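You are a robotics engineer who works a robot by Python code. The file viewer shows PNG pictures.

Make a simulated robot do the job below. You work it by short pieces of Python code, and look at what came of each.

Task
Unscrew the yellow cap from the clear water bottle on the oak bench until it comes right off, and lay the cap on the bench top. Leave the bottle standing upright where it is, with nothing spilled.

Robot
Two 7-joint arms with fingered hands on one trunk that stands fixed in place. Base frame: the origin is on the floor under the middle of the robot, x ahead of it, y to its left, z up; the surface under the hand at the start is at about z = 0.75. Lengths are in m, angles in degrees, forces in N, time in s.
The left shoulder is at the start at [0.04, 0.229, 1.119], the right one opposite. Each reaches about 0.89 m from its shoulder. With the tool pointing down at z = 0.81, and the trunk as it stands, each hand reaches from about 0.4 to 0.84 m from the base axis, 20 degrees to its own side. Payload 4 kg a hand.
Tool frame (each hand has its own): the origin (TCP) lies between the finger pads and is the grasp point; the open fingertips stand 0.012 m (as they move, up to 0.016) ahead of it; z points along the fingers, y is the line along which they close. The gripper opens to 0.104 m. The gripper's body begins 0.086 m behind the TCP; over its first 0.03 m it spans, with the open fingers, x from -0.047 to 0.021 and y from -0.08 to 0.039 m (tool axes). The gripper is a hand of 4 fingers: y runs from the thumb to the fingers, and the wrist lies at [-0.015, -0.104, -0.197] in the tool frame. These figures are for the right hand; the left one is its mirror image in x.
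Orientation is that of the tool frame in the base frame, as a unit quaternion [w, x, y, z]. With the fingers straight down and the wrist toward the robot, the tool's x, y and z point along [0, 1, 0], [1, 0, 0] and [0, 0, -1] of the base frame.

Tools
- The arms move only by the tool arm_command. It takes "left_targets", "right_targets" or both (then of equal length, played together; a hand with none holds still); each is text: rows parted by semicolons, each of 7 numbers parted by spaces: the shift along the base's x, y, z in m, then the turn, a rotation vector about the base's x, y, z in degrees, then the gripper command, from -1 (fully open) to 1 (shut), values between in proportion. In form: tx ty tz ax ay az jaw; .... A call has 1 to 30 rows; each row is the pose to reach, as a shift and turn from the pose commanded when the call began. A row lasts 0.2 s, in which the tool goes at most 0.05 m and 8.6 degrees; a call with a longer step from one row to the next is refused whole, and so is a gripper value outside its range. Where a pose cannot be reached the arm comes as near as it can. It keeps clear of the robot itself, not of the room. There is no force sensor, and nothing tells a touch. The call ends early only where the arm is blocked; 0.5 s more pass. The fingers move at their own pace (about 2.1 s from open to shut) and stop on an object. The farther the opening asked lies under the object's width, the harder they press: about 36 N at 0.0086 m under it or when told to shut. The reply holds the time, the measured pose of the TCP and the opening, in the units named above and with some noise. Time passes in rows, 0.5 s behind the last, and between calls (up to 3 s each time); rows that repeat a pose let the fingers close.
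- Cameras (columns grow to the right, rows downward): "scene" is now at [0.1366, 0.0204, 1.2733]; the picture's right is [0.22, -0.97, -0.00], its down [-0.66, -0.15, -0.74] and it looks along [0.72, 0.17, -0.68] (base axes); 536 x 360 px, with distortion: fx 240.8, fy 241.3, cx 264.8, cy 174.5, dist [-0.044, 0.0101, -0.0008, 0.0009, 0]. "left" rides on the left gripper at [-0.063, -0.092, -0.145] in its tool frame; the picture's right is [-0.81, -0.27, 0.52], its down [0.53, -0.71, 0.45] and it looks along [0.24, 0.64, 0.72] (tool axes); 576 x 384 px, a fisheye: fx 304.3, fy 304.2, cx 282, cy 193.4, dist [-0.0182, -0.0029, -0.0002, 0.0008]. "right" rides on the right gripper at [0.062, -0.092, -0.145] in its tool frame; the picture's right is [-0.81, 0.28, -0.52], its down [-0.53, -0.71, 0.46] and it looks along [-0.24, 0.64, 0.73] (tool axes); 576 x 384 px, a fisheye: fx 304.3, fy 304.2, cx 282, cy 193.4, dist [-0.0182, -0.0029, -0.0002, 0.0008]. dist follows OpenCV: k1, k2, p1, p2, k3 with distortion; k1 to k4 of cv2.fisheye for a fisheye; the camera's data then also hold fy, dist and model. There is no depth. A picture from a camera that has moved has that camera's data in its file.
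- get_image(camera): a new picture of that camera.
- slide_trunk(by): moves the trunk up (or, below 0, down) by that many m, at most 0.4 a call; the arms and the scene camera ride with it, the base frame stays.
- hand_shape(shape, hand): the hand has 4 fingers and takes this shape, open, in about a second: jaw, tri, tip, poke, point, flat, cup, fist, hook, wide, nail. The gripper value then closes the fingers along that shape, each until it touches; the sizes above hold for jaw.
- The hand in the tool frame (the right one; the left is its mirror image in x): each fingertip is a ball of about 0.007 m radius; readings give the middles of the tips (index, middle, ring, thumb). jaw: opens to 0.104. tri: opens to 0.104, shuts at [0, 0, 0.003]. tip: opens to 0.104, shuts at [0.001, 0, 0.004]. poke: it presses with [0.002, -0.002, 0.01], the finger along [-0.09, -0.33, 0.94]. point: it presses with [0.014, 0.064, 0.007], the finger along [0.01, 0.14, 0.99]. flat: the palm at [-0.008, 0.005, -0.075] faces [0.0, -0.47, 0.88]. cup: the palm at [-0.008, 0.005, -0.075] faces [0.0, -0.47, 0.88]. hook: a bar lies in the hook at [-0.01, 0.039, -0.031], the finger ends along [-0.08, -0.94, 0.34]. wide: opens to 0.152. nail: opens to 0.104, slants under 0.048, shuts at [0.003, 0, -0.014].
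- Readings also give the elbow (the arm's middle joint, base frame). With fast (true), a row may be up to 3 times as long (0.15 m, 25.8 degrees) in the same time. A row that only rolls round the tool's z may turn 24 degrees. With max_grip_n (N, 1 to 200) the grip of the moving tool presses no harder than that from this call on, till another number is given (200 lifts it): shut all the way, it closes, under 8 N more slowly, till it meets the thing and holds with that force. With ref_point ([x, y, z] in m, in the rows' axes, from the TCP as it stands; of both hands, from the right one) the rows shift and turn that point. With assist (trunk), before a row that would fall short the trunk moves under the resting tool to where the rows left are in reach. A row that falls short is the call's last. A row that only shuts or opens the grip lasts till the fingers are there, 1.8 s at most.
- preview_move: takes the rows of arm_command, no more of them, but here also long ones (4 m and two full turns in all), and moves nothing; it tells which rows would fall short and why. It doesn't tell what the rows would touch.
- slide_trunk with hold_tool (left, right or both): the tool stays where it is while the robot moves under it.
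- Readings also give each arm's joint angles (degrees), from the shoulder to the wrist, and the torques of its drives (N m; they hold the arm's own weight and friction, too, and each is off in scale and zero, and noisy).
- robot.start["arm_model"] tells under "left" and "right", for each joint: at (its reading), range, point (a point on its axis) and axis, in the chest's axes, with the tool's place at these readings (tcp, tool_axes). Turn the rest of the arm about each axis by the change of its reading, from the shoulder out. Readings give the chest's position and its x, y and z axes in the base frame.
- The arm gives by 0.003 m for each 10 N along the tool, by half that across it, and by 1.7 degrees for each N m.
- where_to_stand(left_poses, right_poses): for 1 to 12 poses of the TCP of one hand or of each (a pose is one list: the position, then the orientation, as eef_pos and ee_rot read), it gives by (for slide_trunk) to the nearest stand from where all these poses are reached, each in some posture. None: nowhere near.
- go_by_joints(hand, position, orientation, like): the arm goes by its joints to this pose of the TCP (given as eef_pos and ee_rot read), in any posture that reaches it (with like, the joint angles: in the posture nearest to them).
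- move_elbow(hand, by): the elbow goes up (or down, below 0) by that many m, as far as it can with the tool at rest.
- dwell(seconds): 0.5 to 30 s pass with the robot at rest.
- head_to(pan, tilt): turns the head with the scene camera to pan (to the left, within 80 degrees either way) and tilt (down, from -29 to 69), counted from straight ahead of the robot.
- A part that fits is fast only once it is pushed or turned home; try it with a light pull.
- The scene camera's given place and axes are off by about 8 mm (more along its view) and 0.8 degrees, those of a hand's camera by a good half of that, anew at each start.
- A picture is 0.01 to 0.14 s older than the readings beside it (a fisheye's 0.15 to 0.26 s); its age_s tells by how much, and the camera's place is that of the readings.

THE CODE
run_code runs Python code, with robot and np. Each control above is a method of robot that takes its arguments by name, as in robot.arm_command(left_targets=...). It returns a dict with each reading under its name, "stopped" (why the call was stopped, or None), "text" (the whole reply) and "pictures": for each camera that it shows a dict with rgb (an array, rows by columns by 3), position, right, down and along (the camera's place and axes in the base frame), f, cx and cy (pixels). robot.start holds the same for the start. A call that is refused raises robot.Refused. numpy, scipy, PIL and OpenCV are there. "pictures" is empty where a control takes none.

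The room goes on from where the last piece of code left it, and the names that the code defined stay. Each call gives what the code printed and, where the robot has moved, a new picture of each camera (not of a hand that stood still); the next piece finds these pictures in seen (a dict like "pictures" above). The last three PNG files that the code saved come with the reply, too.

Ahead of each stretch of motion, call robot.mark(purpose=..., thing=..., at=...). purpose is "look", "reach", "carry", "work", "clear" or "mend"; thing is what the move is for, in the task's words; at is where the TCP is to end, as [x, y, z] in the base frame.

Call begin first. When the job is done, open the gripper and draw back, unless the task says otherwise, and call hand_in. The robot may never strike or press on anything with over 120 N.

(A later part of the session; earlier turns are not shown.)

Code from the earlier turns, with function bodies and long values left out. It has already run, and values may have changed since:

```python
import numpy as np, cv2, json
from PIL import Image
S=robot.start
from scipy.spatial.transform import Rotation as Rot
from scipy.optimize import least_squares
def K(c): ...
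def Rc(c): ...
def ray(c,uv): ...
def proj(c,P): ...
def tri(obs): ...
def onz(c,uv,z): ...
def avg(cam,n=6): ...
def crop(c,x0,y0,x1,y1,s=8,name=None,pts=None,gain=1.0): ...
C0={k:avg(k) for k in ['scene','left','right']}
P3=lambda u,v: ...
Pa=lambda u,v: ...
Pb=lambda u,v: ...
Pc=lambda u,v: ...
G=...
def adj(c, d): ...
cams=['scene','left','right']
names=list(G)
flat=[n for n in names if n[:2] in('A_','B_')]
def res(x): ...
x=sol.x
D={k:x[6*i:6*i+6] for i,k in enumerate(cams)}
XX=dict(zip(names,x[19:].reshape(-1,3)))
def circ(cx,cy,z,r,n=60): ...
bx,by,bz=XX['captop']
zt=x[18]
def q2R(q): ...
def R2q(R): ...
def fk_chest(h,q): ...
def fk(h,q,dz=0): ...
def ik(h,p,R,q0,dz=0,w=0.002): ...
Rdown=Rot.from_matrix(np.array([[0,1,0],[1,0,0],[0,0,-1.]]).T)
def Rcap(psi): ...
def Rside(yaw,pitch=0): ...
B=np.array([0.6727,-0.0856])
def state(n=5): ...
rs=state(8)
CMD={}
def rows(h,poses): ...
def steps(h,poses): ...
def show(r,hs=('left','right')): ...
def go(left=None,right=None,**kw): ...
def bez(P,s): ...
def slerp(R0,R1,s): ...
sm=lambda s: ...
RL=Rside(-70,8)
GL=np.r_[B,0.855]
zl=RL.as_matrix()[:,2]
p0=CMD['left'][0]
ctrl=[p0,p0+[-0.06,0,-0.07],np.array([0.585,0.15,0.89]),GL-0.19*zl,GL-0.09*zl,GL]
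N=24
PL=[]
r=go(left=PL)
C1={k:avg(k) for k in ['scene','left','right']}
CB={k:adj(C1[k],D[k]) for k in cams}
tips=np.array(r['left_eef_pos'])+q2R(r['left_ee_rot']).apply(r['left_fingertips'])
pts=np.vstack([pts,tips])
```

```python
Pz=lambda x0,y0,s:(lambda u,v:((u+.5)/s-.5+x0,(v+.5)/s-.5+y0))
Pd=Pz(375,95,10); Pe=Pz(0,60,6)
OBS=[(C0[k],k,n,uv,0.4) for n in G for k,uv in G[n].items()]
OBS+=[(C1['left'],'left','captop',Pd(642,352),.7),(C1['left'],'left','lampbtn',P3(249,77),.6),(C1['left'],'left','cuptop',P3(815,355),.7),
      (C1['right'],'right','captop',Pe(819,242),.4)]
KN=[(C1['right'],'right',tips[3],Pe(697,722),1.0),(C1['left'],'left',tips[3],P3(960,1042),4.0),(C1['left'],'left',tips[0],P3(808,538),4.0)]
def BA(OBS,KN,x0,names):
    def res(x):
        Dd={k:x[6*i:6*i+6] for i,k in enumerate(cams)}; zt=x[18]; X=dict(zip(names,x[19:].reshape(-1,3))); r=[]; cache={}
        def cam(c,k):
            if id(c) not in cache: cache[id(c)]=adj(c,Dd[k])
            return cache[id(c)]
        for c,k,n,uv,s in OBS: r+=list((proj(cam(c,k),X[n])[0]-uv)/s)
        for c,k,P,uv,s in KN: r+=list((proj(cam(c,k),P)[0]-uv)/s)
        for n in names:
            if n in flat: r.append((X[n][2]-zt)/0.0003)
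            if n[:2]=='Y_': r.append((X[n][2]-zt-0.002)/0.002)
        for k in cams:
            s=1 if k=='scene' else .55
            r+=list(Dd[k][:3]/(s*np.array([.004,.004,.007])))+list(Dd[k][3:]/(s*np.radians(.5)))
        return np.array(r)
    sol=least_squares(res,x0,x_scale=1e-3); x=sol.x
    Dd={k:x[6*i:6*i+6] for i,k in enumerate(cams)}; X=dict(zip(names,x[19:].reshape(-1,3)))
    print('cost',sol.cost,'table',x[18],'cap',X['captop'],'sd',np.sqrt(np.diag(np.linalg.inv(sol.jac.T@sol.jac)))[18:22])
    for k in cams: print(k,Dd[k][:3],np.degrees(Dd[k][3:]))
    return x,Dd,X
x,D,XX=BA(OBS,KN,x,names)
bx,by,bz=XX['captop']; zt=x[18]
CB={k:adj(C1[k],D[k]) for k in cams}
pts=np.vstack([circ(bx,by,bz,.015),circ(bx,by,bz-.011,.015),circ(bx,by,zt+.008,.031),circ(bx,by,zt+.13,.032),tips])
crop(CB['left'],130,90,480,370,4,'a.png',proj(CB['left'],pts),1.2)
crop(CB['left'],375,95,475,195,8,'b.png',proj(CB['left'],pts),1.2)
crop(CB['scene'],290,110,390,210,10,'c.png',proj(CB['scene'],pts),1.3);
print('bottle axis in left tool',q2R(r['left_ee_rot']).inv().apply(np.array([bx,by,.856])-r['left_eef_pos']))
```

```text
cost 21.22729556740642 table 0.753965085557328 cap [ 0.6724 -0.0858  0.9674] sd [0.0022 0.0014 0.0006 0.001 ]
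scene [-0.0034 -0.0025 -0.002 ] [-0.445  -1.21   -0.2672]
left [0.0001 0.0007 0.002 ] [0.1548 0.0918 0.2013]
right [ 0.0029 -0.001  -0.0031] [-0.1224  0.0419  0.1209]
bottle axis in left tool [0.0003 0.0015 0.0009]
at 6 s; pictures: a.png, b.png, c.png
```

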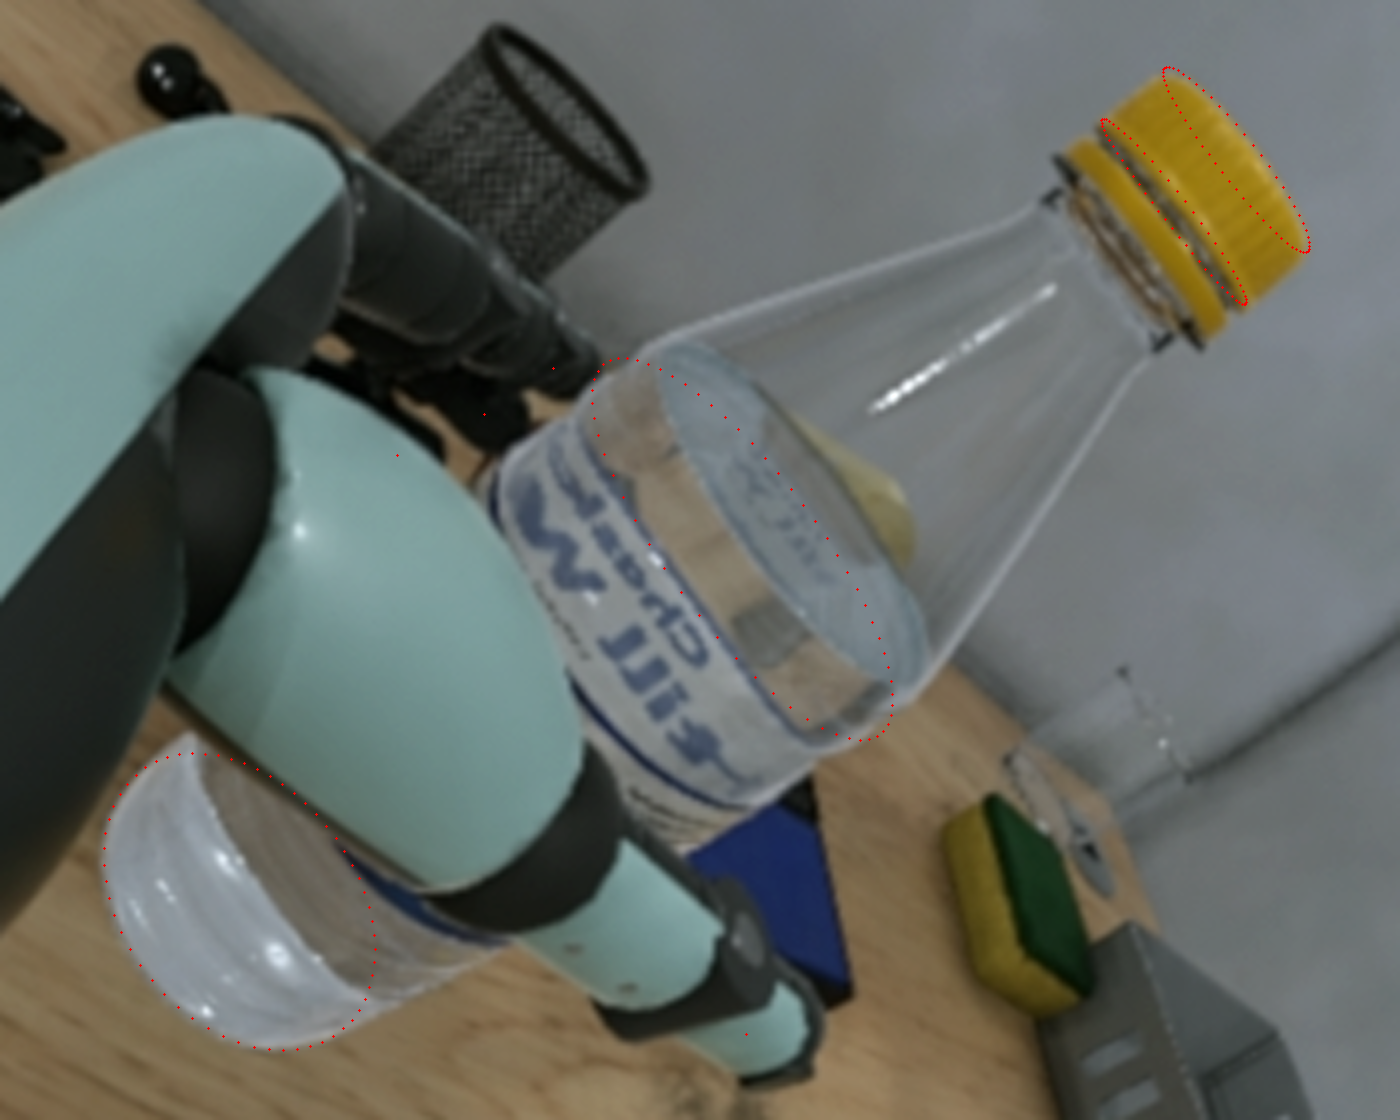

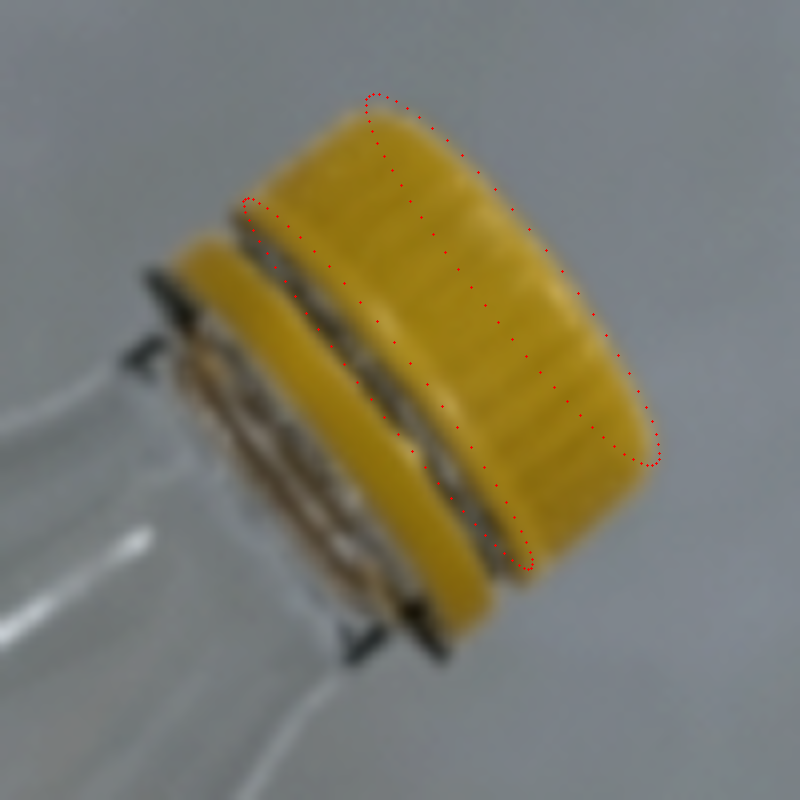

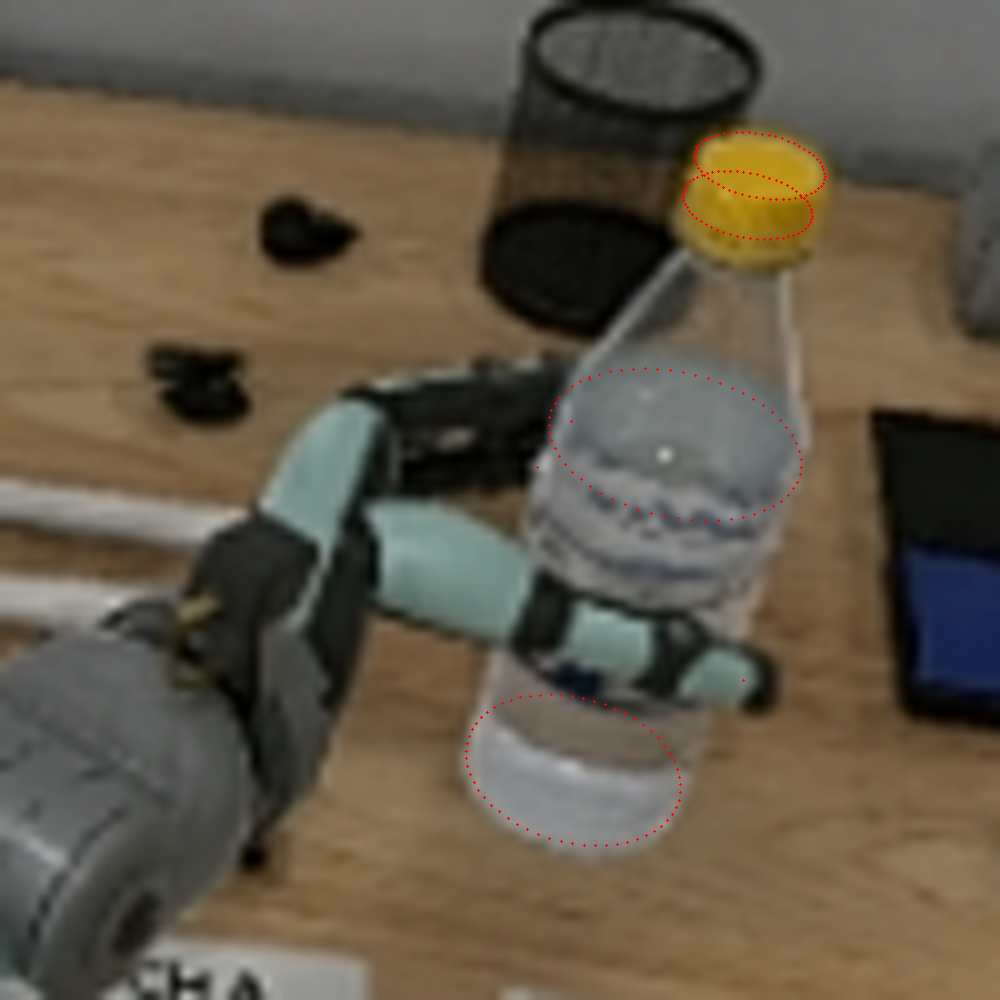

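```python
GL2=GL+RL.apply([0,0.001,0.002])
robot.mark(purpose='reach',thing='clear water bottle',at=GL2.tolist())
r=go(left=[(GL2,RL,-0.8),(GL2,RL,1)],max_grip_n=28); show(r,['left']); R2=r
print(r['text'][:600])
```

```text
t 9.3 stopped None
left pos [0.6731, -0.089, 0.8555] err mm [-1.2 -1.9  0.8] rot err [ 0.3 -0.1  0.1] w 0.0483
  q [28.0, 1.2, -31.5, 80.9, 17.5, -20.2, 82.7] tau [16.36, -3.43, 3.61, 9.88, 0.08, 1.46, -0.03] elb [0.2256, 0.221, 0.8284]
  tips [[-0.0057, 0.0348, 0.0036], [0.0105, 0.035, 0.0031], [0.0272, 0.0349, 0.0004], [-0.001, -0.0331, 0.0026]]
chest [0.016, -0.0001, 1.1193]
t: 9.3
left_eef_pos: [0.6731, -0.089, 0.8555]
left_ee_rot: [0.537, 0.434, 0.619, -0.374]
left_grip_width: 0.0483
left_shape: jaw
left_fingertips: [[-0.0057, 0.0348, 0.0036], [0.0105, 0.035, 0.0031], [0.0272, 0.0349, 0.0004], [-0.001, -0.0331, 0.0026]]
left_joint angles: [28.0, 1.2, -31.5, 80.9, 17.5, -20.2, 82.7]
left_joint torques: [16.36, -3.43, 3.61, 9.88, 0.08, 1.46, -0.03]
left_elbow: [0.2256, 0.221, 0.8284]
right_eef_pos: [0.5032, -0.2803, 1.1193]
right_ee_rot: [0.001, 0.708, 0.706, -0.002]
right_grip_width: 0.1034
right_shape: jaw
right_fingertips: [[0.0059, 0.0582, 0.0029], [-0.0108, 0
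at 9 s; pictures: scene, left
```

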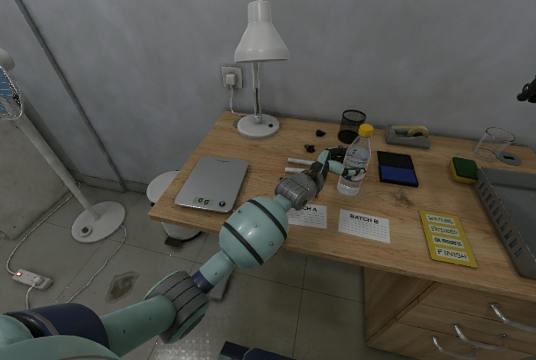

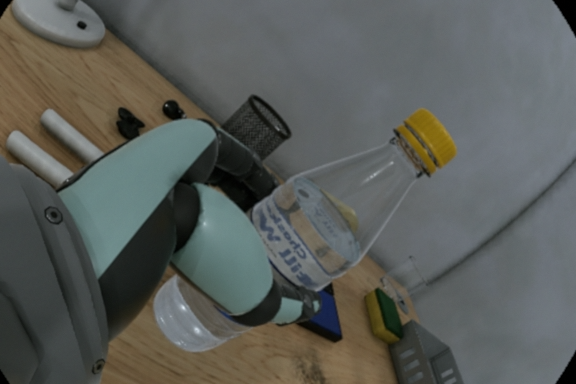

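```python
C2={k:avg(k) for k in ['scene','left','right']}
CB={k:adj(C2[k],D[k]) for k in cams}
tips2=np.array(r['left_eef_pos'])+q2R(r['left_ee_rot']).apply(r['left_fingertips'])
pts=np.vstack([circ(bx,by,bz,.015),circ(bx,by,bz-.011,.015),circ(bx,by,zt+.008,.031),circ(bx,by,zt+.13,.032),tips2])
crop(CB['left'],130,90,480,370,4,'a.png',proj(CB['left'],pts),1.2)
a=crop(C1['right'],70,80,180,210,7,None,None,1.5); b=crop(C2['right'],70,80,180,210,7,None,None,1.5); Image.fromarray(np.hstack([a,b])).save('b.png')
a=crop(C1['scene'],310,110,390,210,9,None,None,1.3); b=crop(C2['scene'],310,110,390,210,9,None,None,1.3); Image.fromarray(np.hstack([a,b])).save('c.png')
def ymask(c,box):
    x0,y0,x1,y1=box; im=c['rgb'][y0:y1,x0:x1].astype(float)
    v=((im[...,0]+im[...,1])/2-im[...,2])/(im.sum(-1)/3+10)
    w=np.clip((v-0.75)/0.3,0,1); yy,xx=np.mgrid[y0:y1,x0:x1]
    return np.array([(w*xx).sum()/w.sum(),(w*yy).sum()/w.sum()]),w.sum()
for C in (C1,C2):
    o=[(adj(C[k],D[k]),ymask(C[k],bb)[0]) for k,bb in dict(scene=(350,115,380,142),left=(385,100,465,185),right=(118,88,155,122)).items()]
    print([u for _,u in o],tri(o))
```

```text
[array([364.8556, 129.1002]), array([429.6353, 138.1043]), array([135.4231, 104.436 ])] (array([ 0.6713, -0.0862,  0.9601]), [0.0004, 0.0007, 0.0004])
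[array([365.1924, 129.65  ]), array([429.6535, 137.9386]), array([135.1301, 105.6425])] (array([ 0.6695, -0.0879,  0.9604]), [0.0009, 0.0006, 0.0009])
at 9 s; pictures: a.png, b.png, c.png
```

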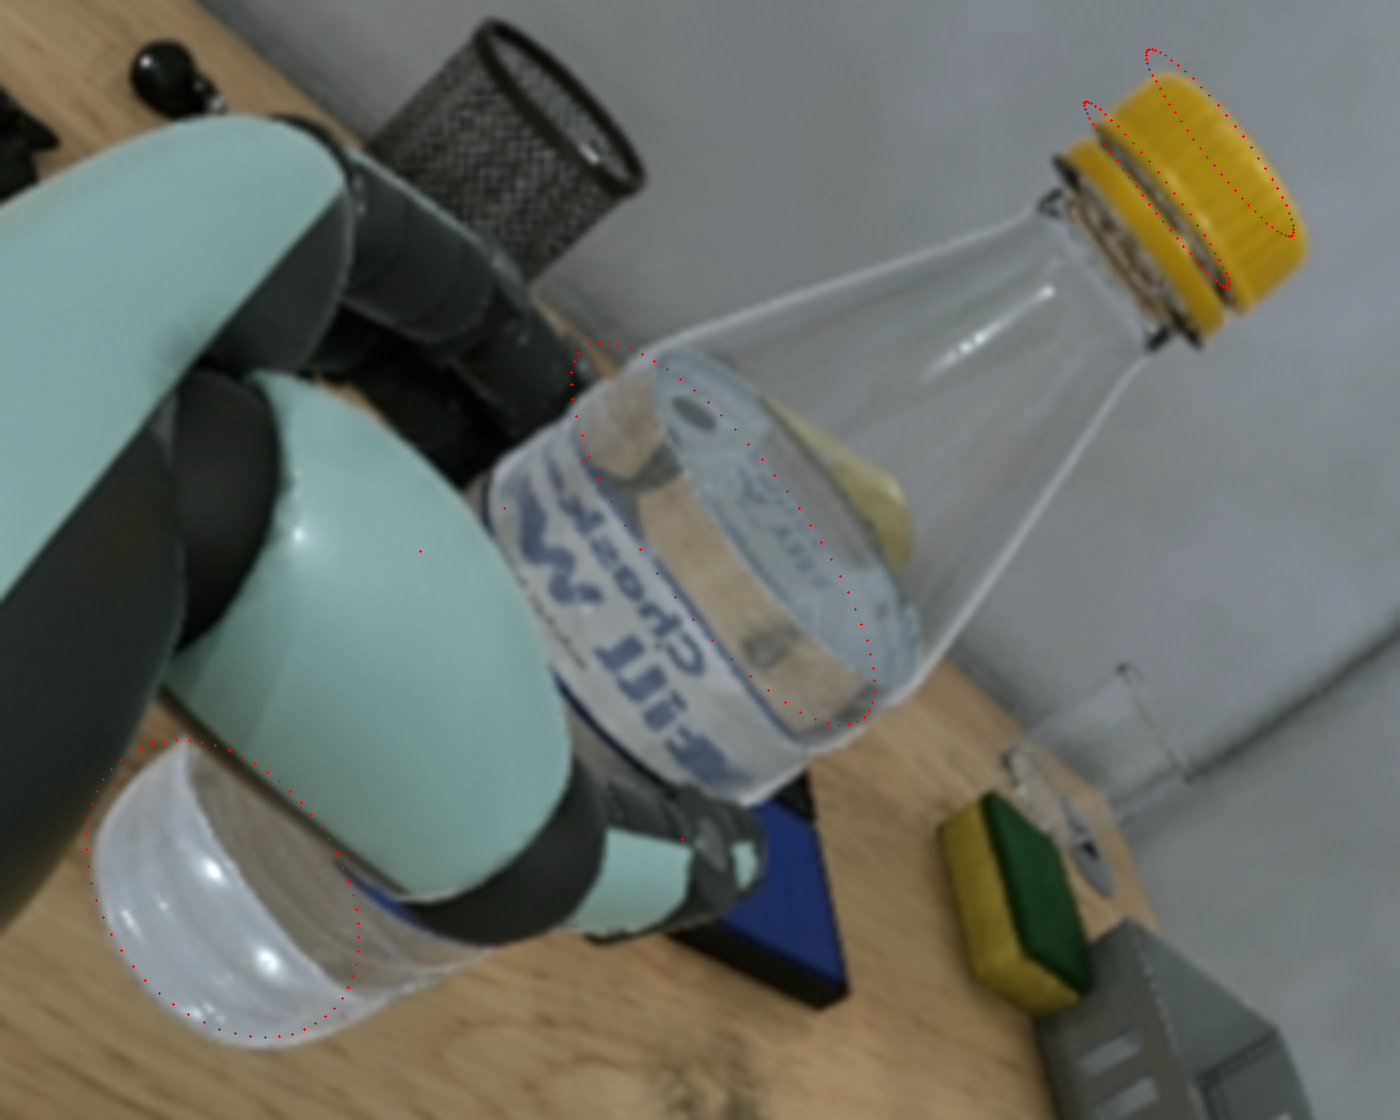

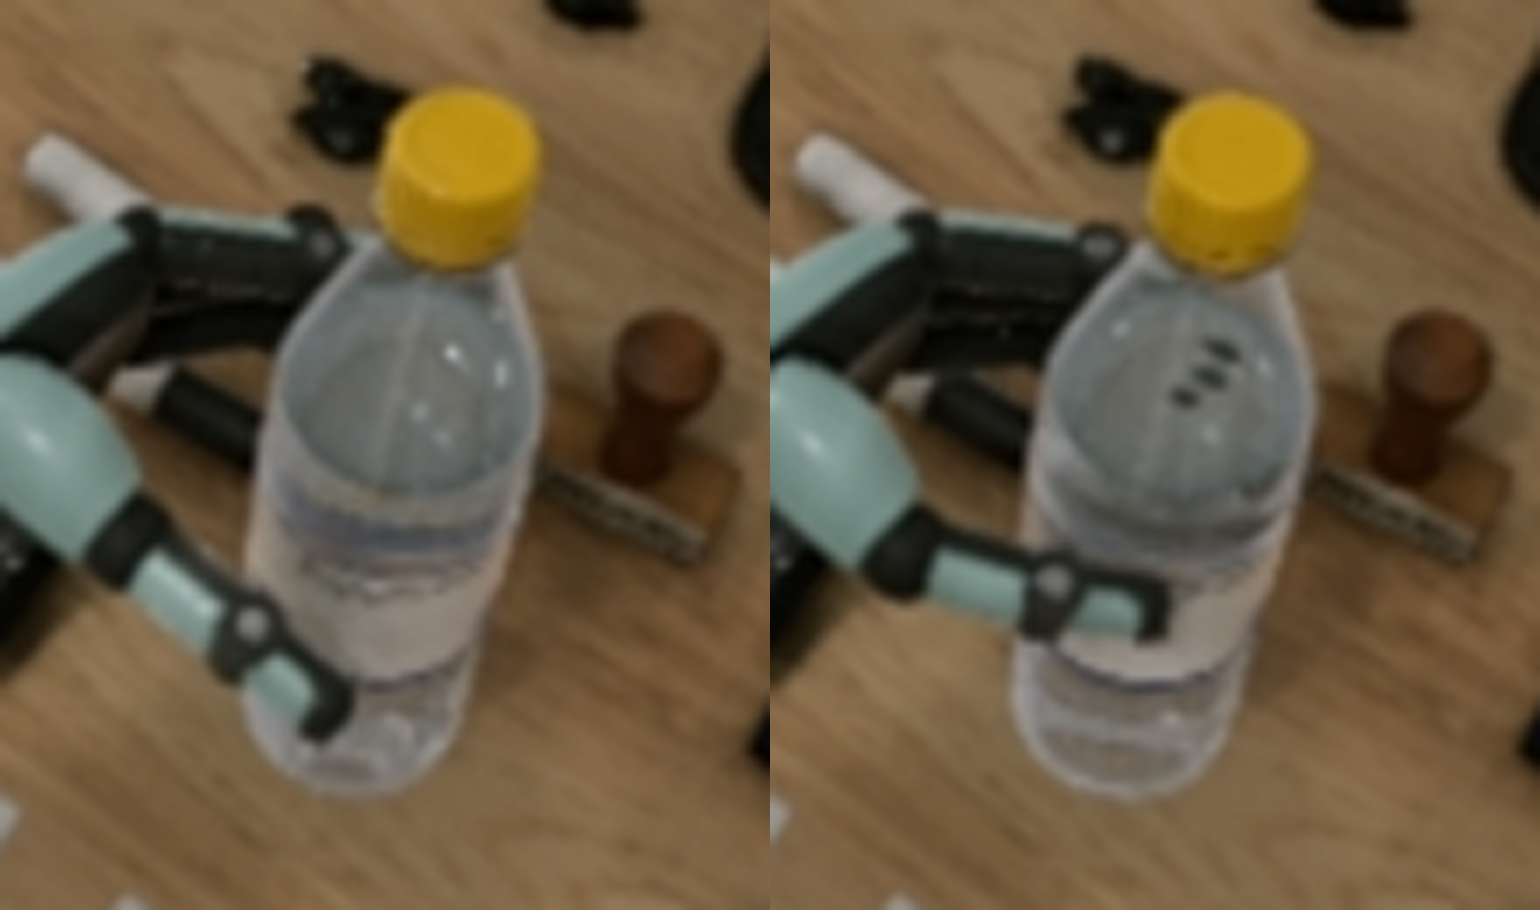

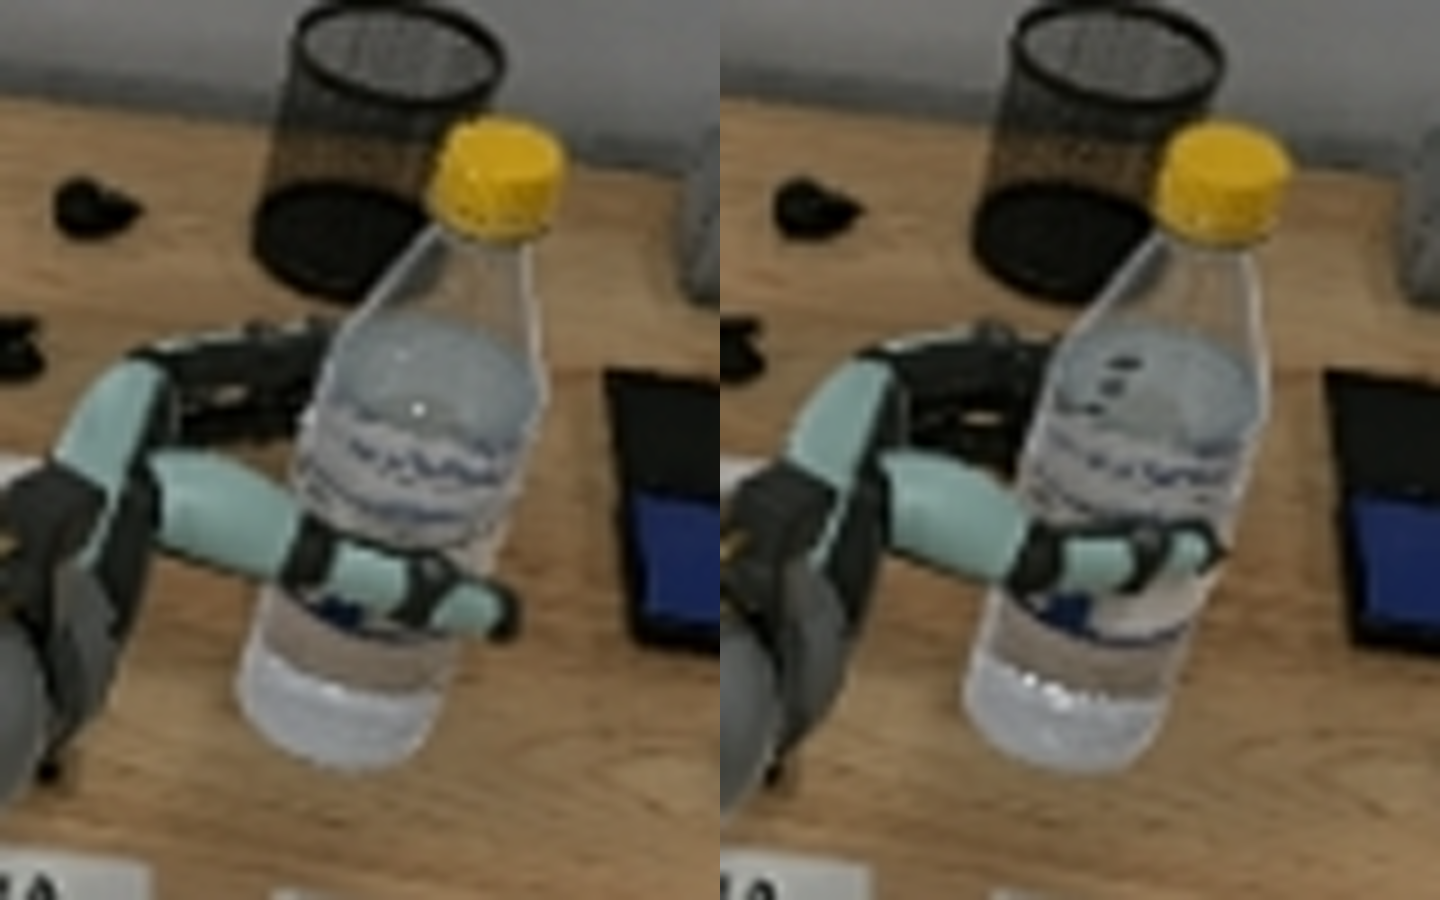

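```python
CAP=np.array([0.6706,-0.0875,0.967])
CMD['right'][0]=np.array([0.5024,-0.2800,1.1198])
def approach(psi0,N=14,zend=0.995,jaw=-0.2):
    p0=CMD['right'][0]; e=np.r_[CAP[:2],zend]
    ctrl=[p0,p0+[0.09,0.09,0],e+[0,0,0.08],e]
    return [(bez(ctrl,sm(i/N)*0.6+0.4*i/N),Rcap(psi0*sm(i/N)),-1+(jaw+1)*sm(i/N)) for i in range(1,N+1)]
for psi0 in (-60,-70,-80):
    PR=approach(psi0)
    g=np.r_[CAP[:2],0.965]
    ex=[(g,Rcap(a),0) for a in np.linspace(psi0,100,12)]
    print(psi0,steps('right',PR).max(0)); print(robot.preview_move(right_targets=rows('right',PR+ex))['text'])
```

```text
-60 [0.0311 6.3848]
every row is in reach
right fingertips at the last pose, as now bent (base frame): [[0.653, -0.031, 0.963], [0.669, -0.027, 0.962], [0.686, -0.024, 0.966], [0.679, -0.145, 0.964]]
-70 [0.0311 7.449 ]
every row is in reach
right fingertips at the last pose, as now bent (base frame): [[0.653, -0.031, 0.963], [0.669, -0.027, 0.962], [0.686, -0.024, 0.966], [0.679, -0.145, 0.964]]
-80 [0.0311 8.5131]
every row is in reach
right fingertips at the last pose, as now bent (base frame): [[0.653, -0.031, 0.963], [0.669, -0.027, 0.962], [0.686, -0.024, 0.966], [0.679, -0.145, 0.964]]
at 9 s; pictures: scene
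```

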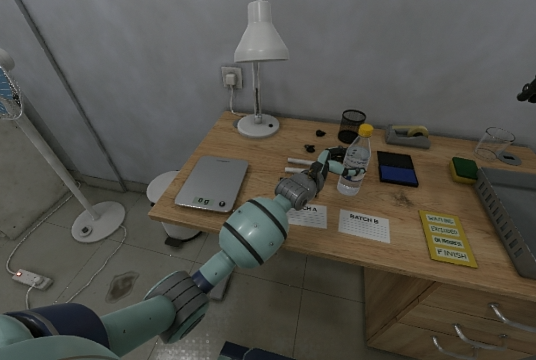

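```python
PSI0=-75
PR=approach(PSI0,N=15,zend=0.992,jaw=-0.1)
robot.mark(purpose='reach',thing='yellow cap',at=[float(CAP[0]),float(CAP[1]),0.965])
r=robot.hand_shape(shape='tri',hand='right'); print(r['right_fingertips'],r['right_eef_pos'])
r=go(right=PR); show(r); R3=r
```

```text
[[0.0086, 0.0579, 0.0038], [-0.0091, 0.0593, 0.0044], [-0.0248, -0.0076, -0.0513], [0.0004, -0.0588, 0.0021]] [0.5032, -0.2801, 1.1194]
t 14.2 stopped None
left pos [0.6729, -0.089, 0.856] err mm [-1.4 -1.9  1.3] rot err [0.1 0.1 0.2] w 0.0482
  q [28.2, 1.4, -31.8, 81.3, 16.7, -20.5, 84.0] tau [16.38, -3.68, 3.32, 9.99, 0.05, 1.4, -0.05] elb [0.2257, 0.2199, 0.828]
  tips [[-0.0057, 0.0348, 0.0036], [0.0123, 0.0352, 0.0041], [0.029, 0.0354, 0.0003], [-0.0003, -0.0334, 0.0028]]
right pos [0.6695, -0.0883, 0.993] err mm [-1.1 -0.8  1. ] rot err [-0.3  0.4  0.2] w 0.0569
  q [99.6, 0.9, -93.3, 48.9, 65.7, -112.4, 115.2] tau [22.64, 1.02, 6.04, -2.54, -0.48, -0.34, 0.01] elb [0.379, -0.2044, 1.1729]
  tips [[0.008, 0.0359, 0.0039], [-0.0091, 0.036, 0.0039], [-0.0256, -0.007, -0.0548], [-0.0005, -0.0364, 0.0027]]
chest [0.0164, -0.001, 1.117]
at 14 s; pictures: scene, right
```

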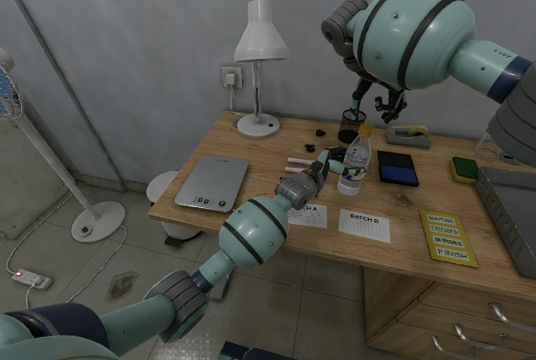

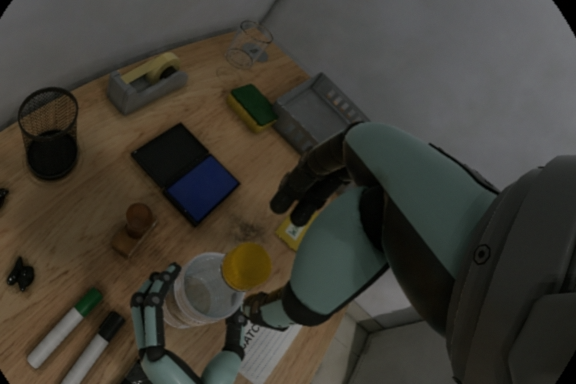

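```python
C3={k:avg(k) for k in ['scene','left','right']}
CB={k:adj(C3[k],D[k]) for k in cams}
def tipsW(r,h): return np.array(r[h+'_eef_pos'])+q2R(r[h+'_ee_rot']).apply(r[h+'_fingertips'])
def ballpts(c,P,rad=.007,n=24):
    d=P-c['position']; d/=np.linalg.norm(d); a=np.cross(d,[0.1,0.2,1]); a/=np.linalg.norm(a); b=np.cross(d,a)
    t=np.linspace(0,2*np.pi,n,endpoint=False); return P+rad*(np.outer(np.cos(t),a)+np.outer(np.sin(t),b))
def ov(c,r,cap):
    T=tipsW(r,'right')
    return proj(c,np.vstack([circ(*cap,.015),circ(cap[0],cap[1],cap[2]-.011,.015)]+[ballpts(c,T[i]) for i in (0,1,3)]))
crop(CB['left'],370,20,576,230,6,'a.png',ov(CB['left'],r,CAP),1.2)
crop(CB['right'],190,170,350,350,7,'b.png',ov(CB['right'],r,CAP),1.9)
crop(CB['scene'],335,85,415,150,14,'c.png',ov(CB['scene'],r,CAP),1.5);
```

```text
at 14 s; pictures: a.png, b.png, c.png
```

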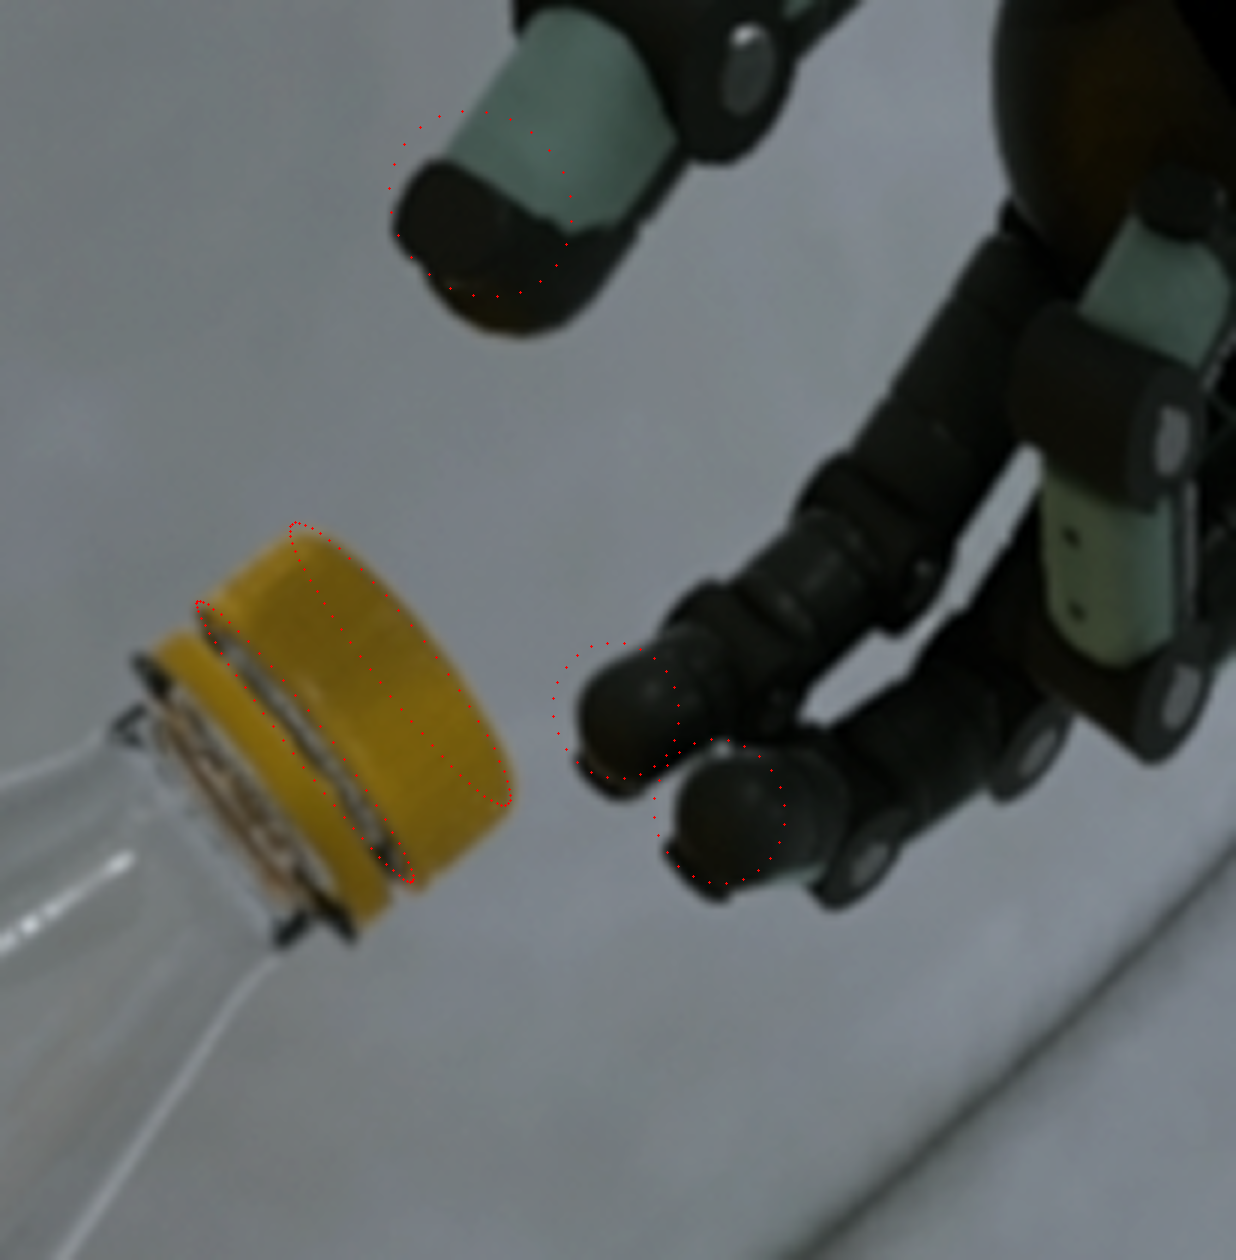

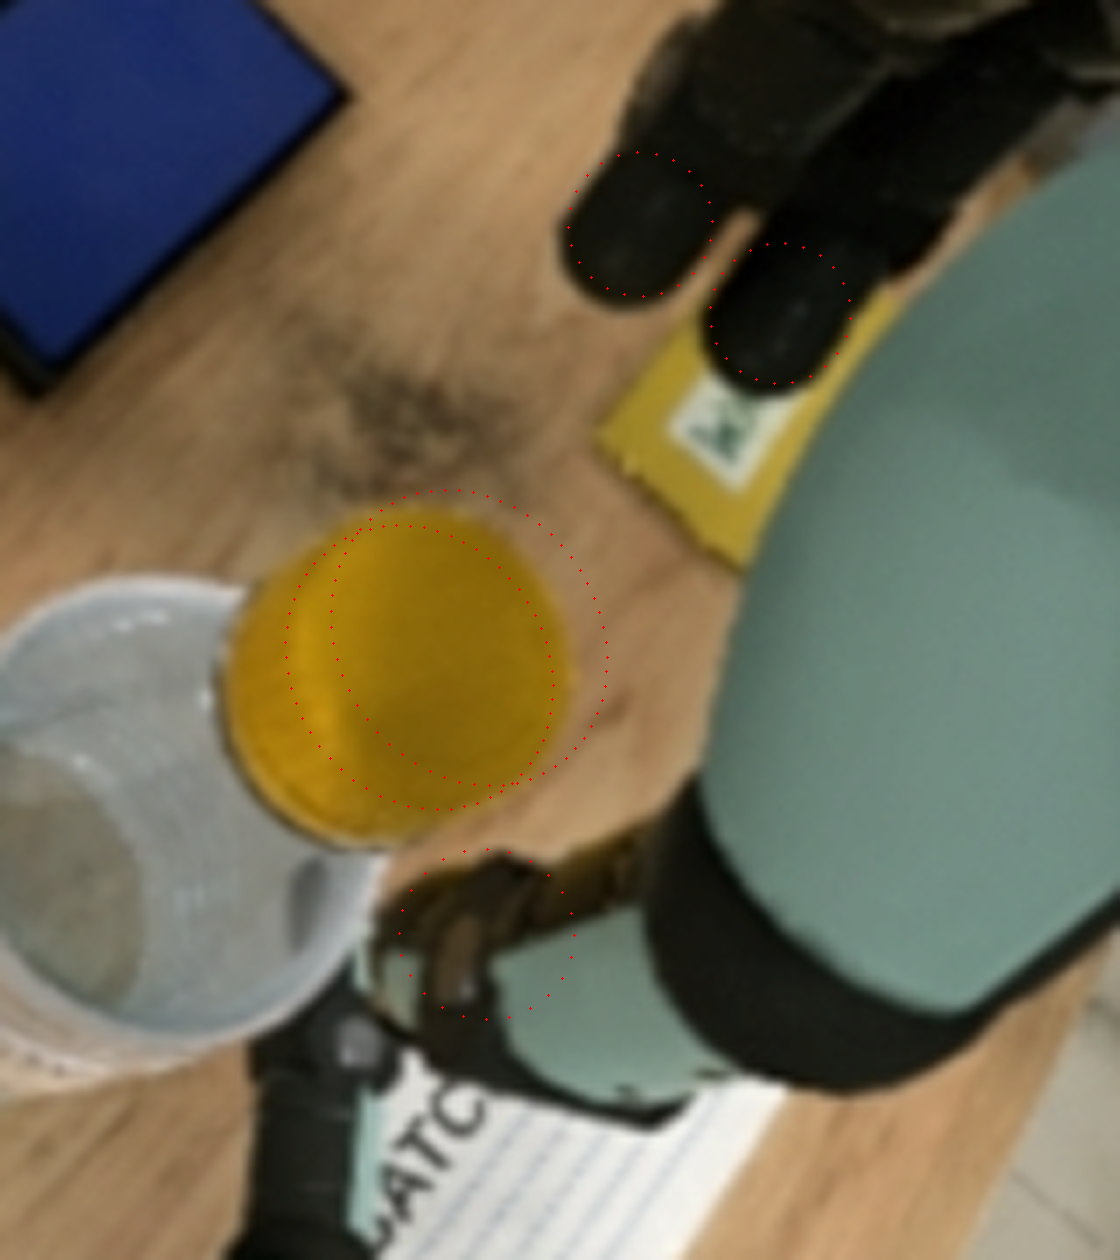

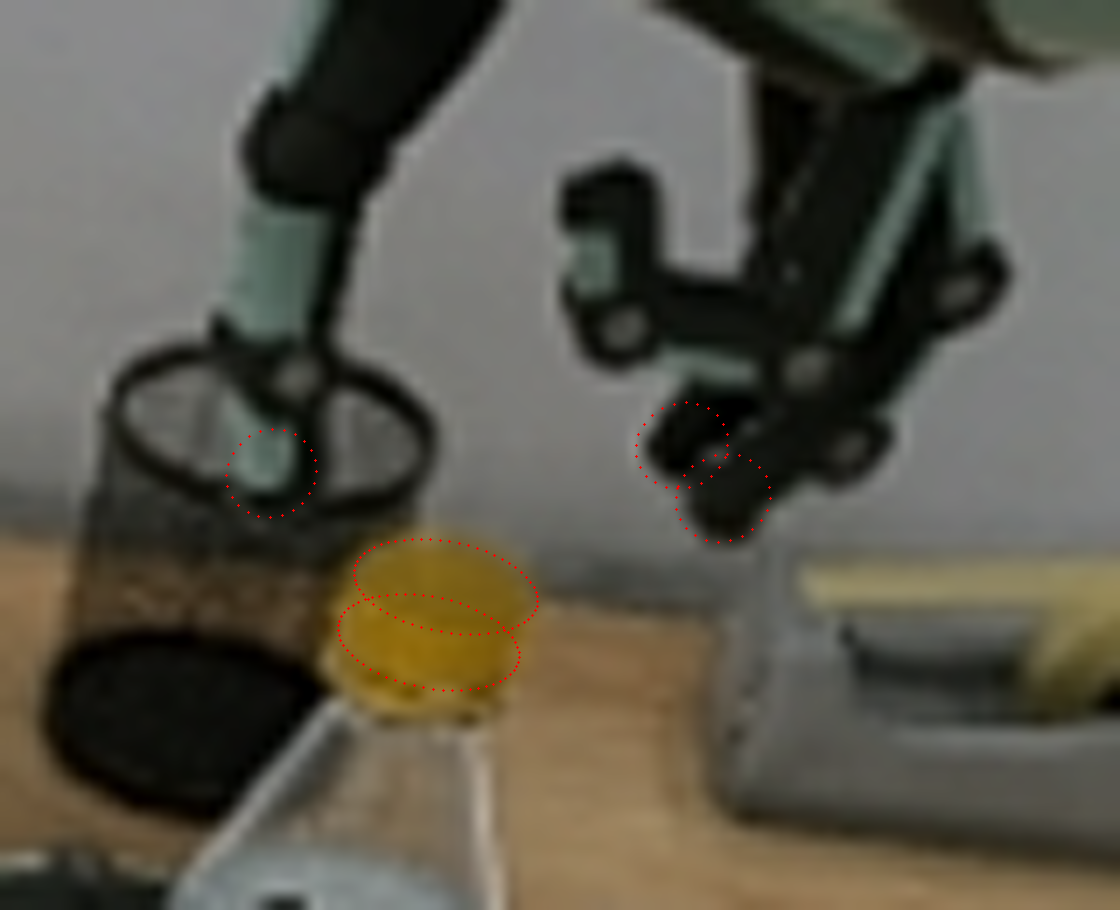

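```python
Pl=Pz(370,20,6); Pr=Pz(190,170,7); Ps=Pz(335,85,14)
Tt=np.array(R3['right_fingertips'])
# right tool pose implied by the averaged camera pose
def cam_in_tool(c,p,R): return R.inv().apply(c['position']-p),R.as_matrix().T@Rc(c)
cp,cR=cam_in_tool(C0['right'],np.array([0.5024,-0.28,1.1198]),Rdown); print(cp)
Rt3=Rot.from_matrix(Rc(C3['right'])@cR.T); pt3=C3['right']['position']-Rt3.apply(cp); print(pt3,np.degrees((Rt3*Rcap(-75).inv()).as_rotvec()))
pt3=np.array(R3['right_eef_pos']); Rt3=q2R(R3['right_ee_rot'])
def res2(y):
    cap=y[:3]; dh=y[3:6]; dD={k:y[6+6*i:12+6*i] for i,k in enumerate(cams)}
    cc={k:adj(C3[k],D[k]+dD[k]) for k in cams}; cc['right']['position']=cc['right']['position']+dh
    T=pt3+dh+Rt3.apply(Tt); r=[]
    for k,P,uv,s in [('left',T[0],Pl(637,712),1),('left',T[1],Pl(735,815),1),('left',T[3],Pl(508,245),2.5),
                     ('right',T[0],Pr(633,237),1),('right',T[1],Pr(773,323),1),
                     ('scene',T[0],Ps(688,440),.5),('scene',T[1],Ps(726,500),.5),('scene',T[3],Ps(268,468),.5),
                     ('left',cap,Pl(405,668),.6),('right',cap,Pr(437,652),.8),('scene',cap,Ps(440,580),.5)]:
        r+=list((proj(cc[k],P)[0]-uv)/s)
    r+=list(dh/0.001)
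    for k in cams: r+=list(dD[k][:3]/0.0015)+list(dD[k][3:]/np.radians(.2))
    return np.array(r)
s2=least_squares(res2,np.r_[CAP,np.zeros(21)],x_scale=1e-3); y=s2.x
print(s2.cost,'cap',y[:3],'dh',y[3:6],'cap in reading frame',y[:3]-y[3:6]); print(y[6:].reshape(3,6)); print(s2.fun[:22].round(1))
print('cap in tool',Rt3.inv().apply(y[:3]-y[3:6]-pt3))
```

```text
[ 0.0635 -0.0921 -0.1439]
[ 0.669  -0.088   0.9938] [-0.2575  0.2978  0.2215]
5.839682435868753 cap [ 0.6719 -0.0871  0.9662] dh [ 0.     -0.0007  0.0005] cap in reading frame [ 0.6719 -0.0864  0.9657]
[[ 0.0002  0.0001  0.0001 -0.0004  0.0003 -0.0001]
 [-0.0019 -0.0004 -0.0005 -0.0003 -0.0013  0.0005]
 [ 0.0008 -0.0009  0.0006  0.0011  0.0008 -0.0005]]
[-0.3  0.9  0.5  0.4  0.2 -1.8 -0.4 -0.2 -0.4  0.3 -0.5  0.2 -0.1 -0.9  0.8  0.2 -0.4 -0.3  0.8 -0.3 -0.2  0.5]
cap in tool [ 0.003  -0.0013  0.0273]
at 14 s; pictures: none, as the robot has not moved
```

```python
GC=np.array([0.6723,-0.0861,0.9632])
p0=CMD['right'][0]
P=[(np.r_[p0[:2]+(GC[:2]-p0[:2])*min(1,s*1.6),p0[2]+(GC[2]-p0[2])*s],Rcap(PSI0),j) for s,j in [(.3,-.05),(.7,0.0),(.93,0.05),(1,0.1)]]+[(GC,Rcap(PSI0),1)]
robot.mark(purpose='reach',thing='yellow cap',at=GC.tolist())
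r=go(right=P); show(r); R4=r
def look(r,tag=''):
    C={k:avg(k,4) for k in ['scene','left','right']}
    crop(C['left'],360,50,530,220,7,'a.png',None,1.3)
    crop(C['right'],190,170,370,350,6,'b.png',None,1.9)
    crop(C['scene'],310,85,420,205,9,'c.png',None,1.5)
    return C
C4=look(r)
```

```text
t 16.7 stopped None
left pos [0.6731, -0.0887, 0.8559] err mm [-1.2 -1.6  1.2] rot err [0.1 0.1 0.2] w 0.0482
  q [28.2, 1.4, -31.8, 81.2, 16.7, -20.4, 84.0] tau [16.8, -4.09, 3.34, 9.72, -0.01, 1.39, -0.07] elb [0.2257, 0.2199, 0.828]
  tips [[-0.0057, 0.0348, 0.0036], [0.0123, 0.0352, 0.0041], [0.029, 0.0354, 0.0003], [-0.0003, -0.0334, 0.0028]]
right pos [0.6712, -0.0855, 0.9649] err mm [-1.1  0.6  1.7] rot err [-0.3  0.5  0.2] w 0.0234
  q [97.7, 0.8, -95.6, 49.5, 66.6, -110.0, 117.1] tau [22.08, 0.15, 6.03, -2.71, -0.54, -0.22, 0.03] elb [0.3821, -0.2046, 1.1608]
  tips [[0.0092, 0.021, 0.0047], [-0.0089, 0.0185, 0.0038], [-0.0244, -0.008, -0.0556], [0.0004, -0.0207, 0.0033]]
chest [0.0163, -0.0009, 1.1172]
at 17 s; pictures: scene, right, a.png, b.png, c.png
```

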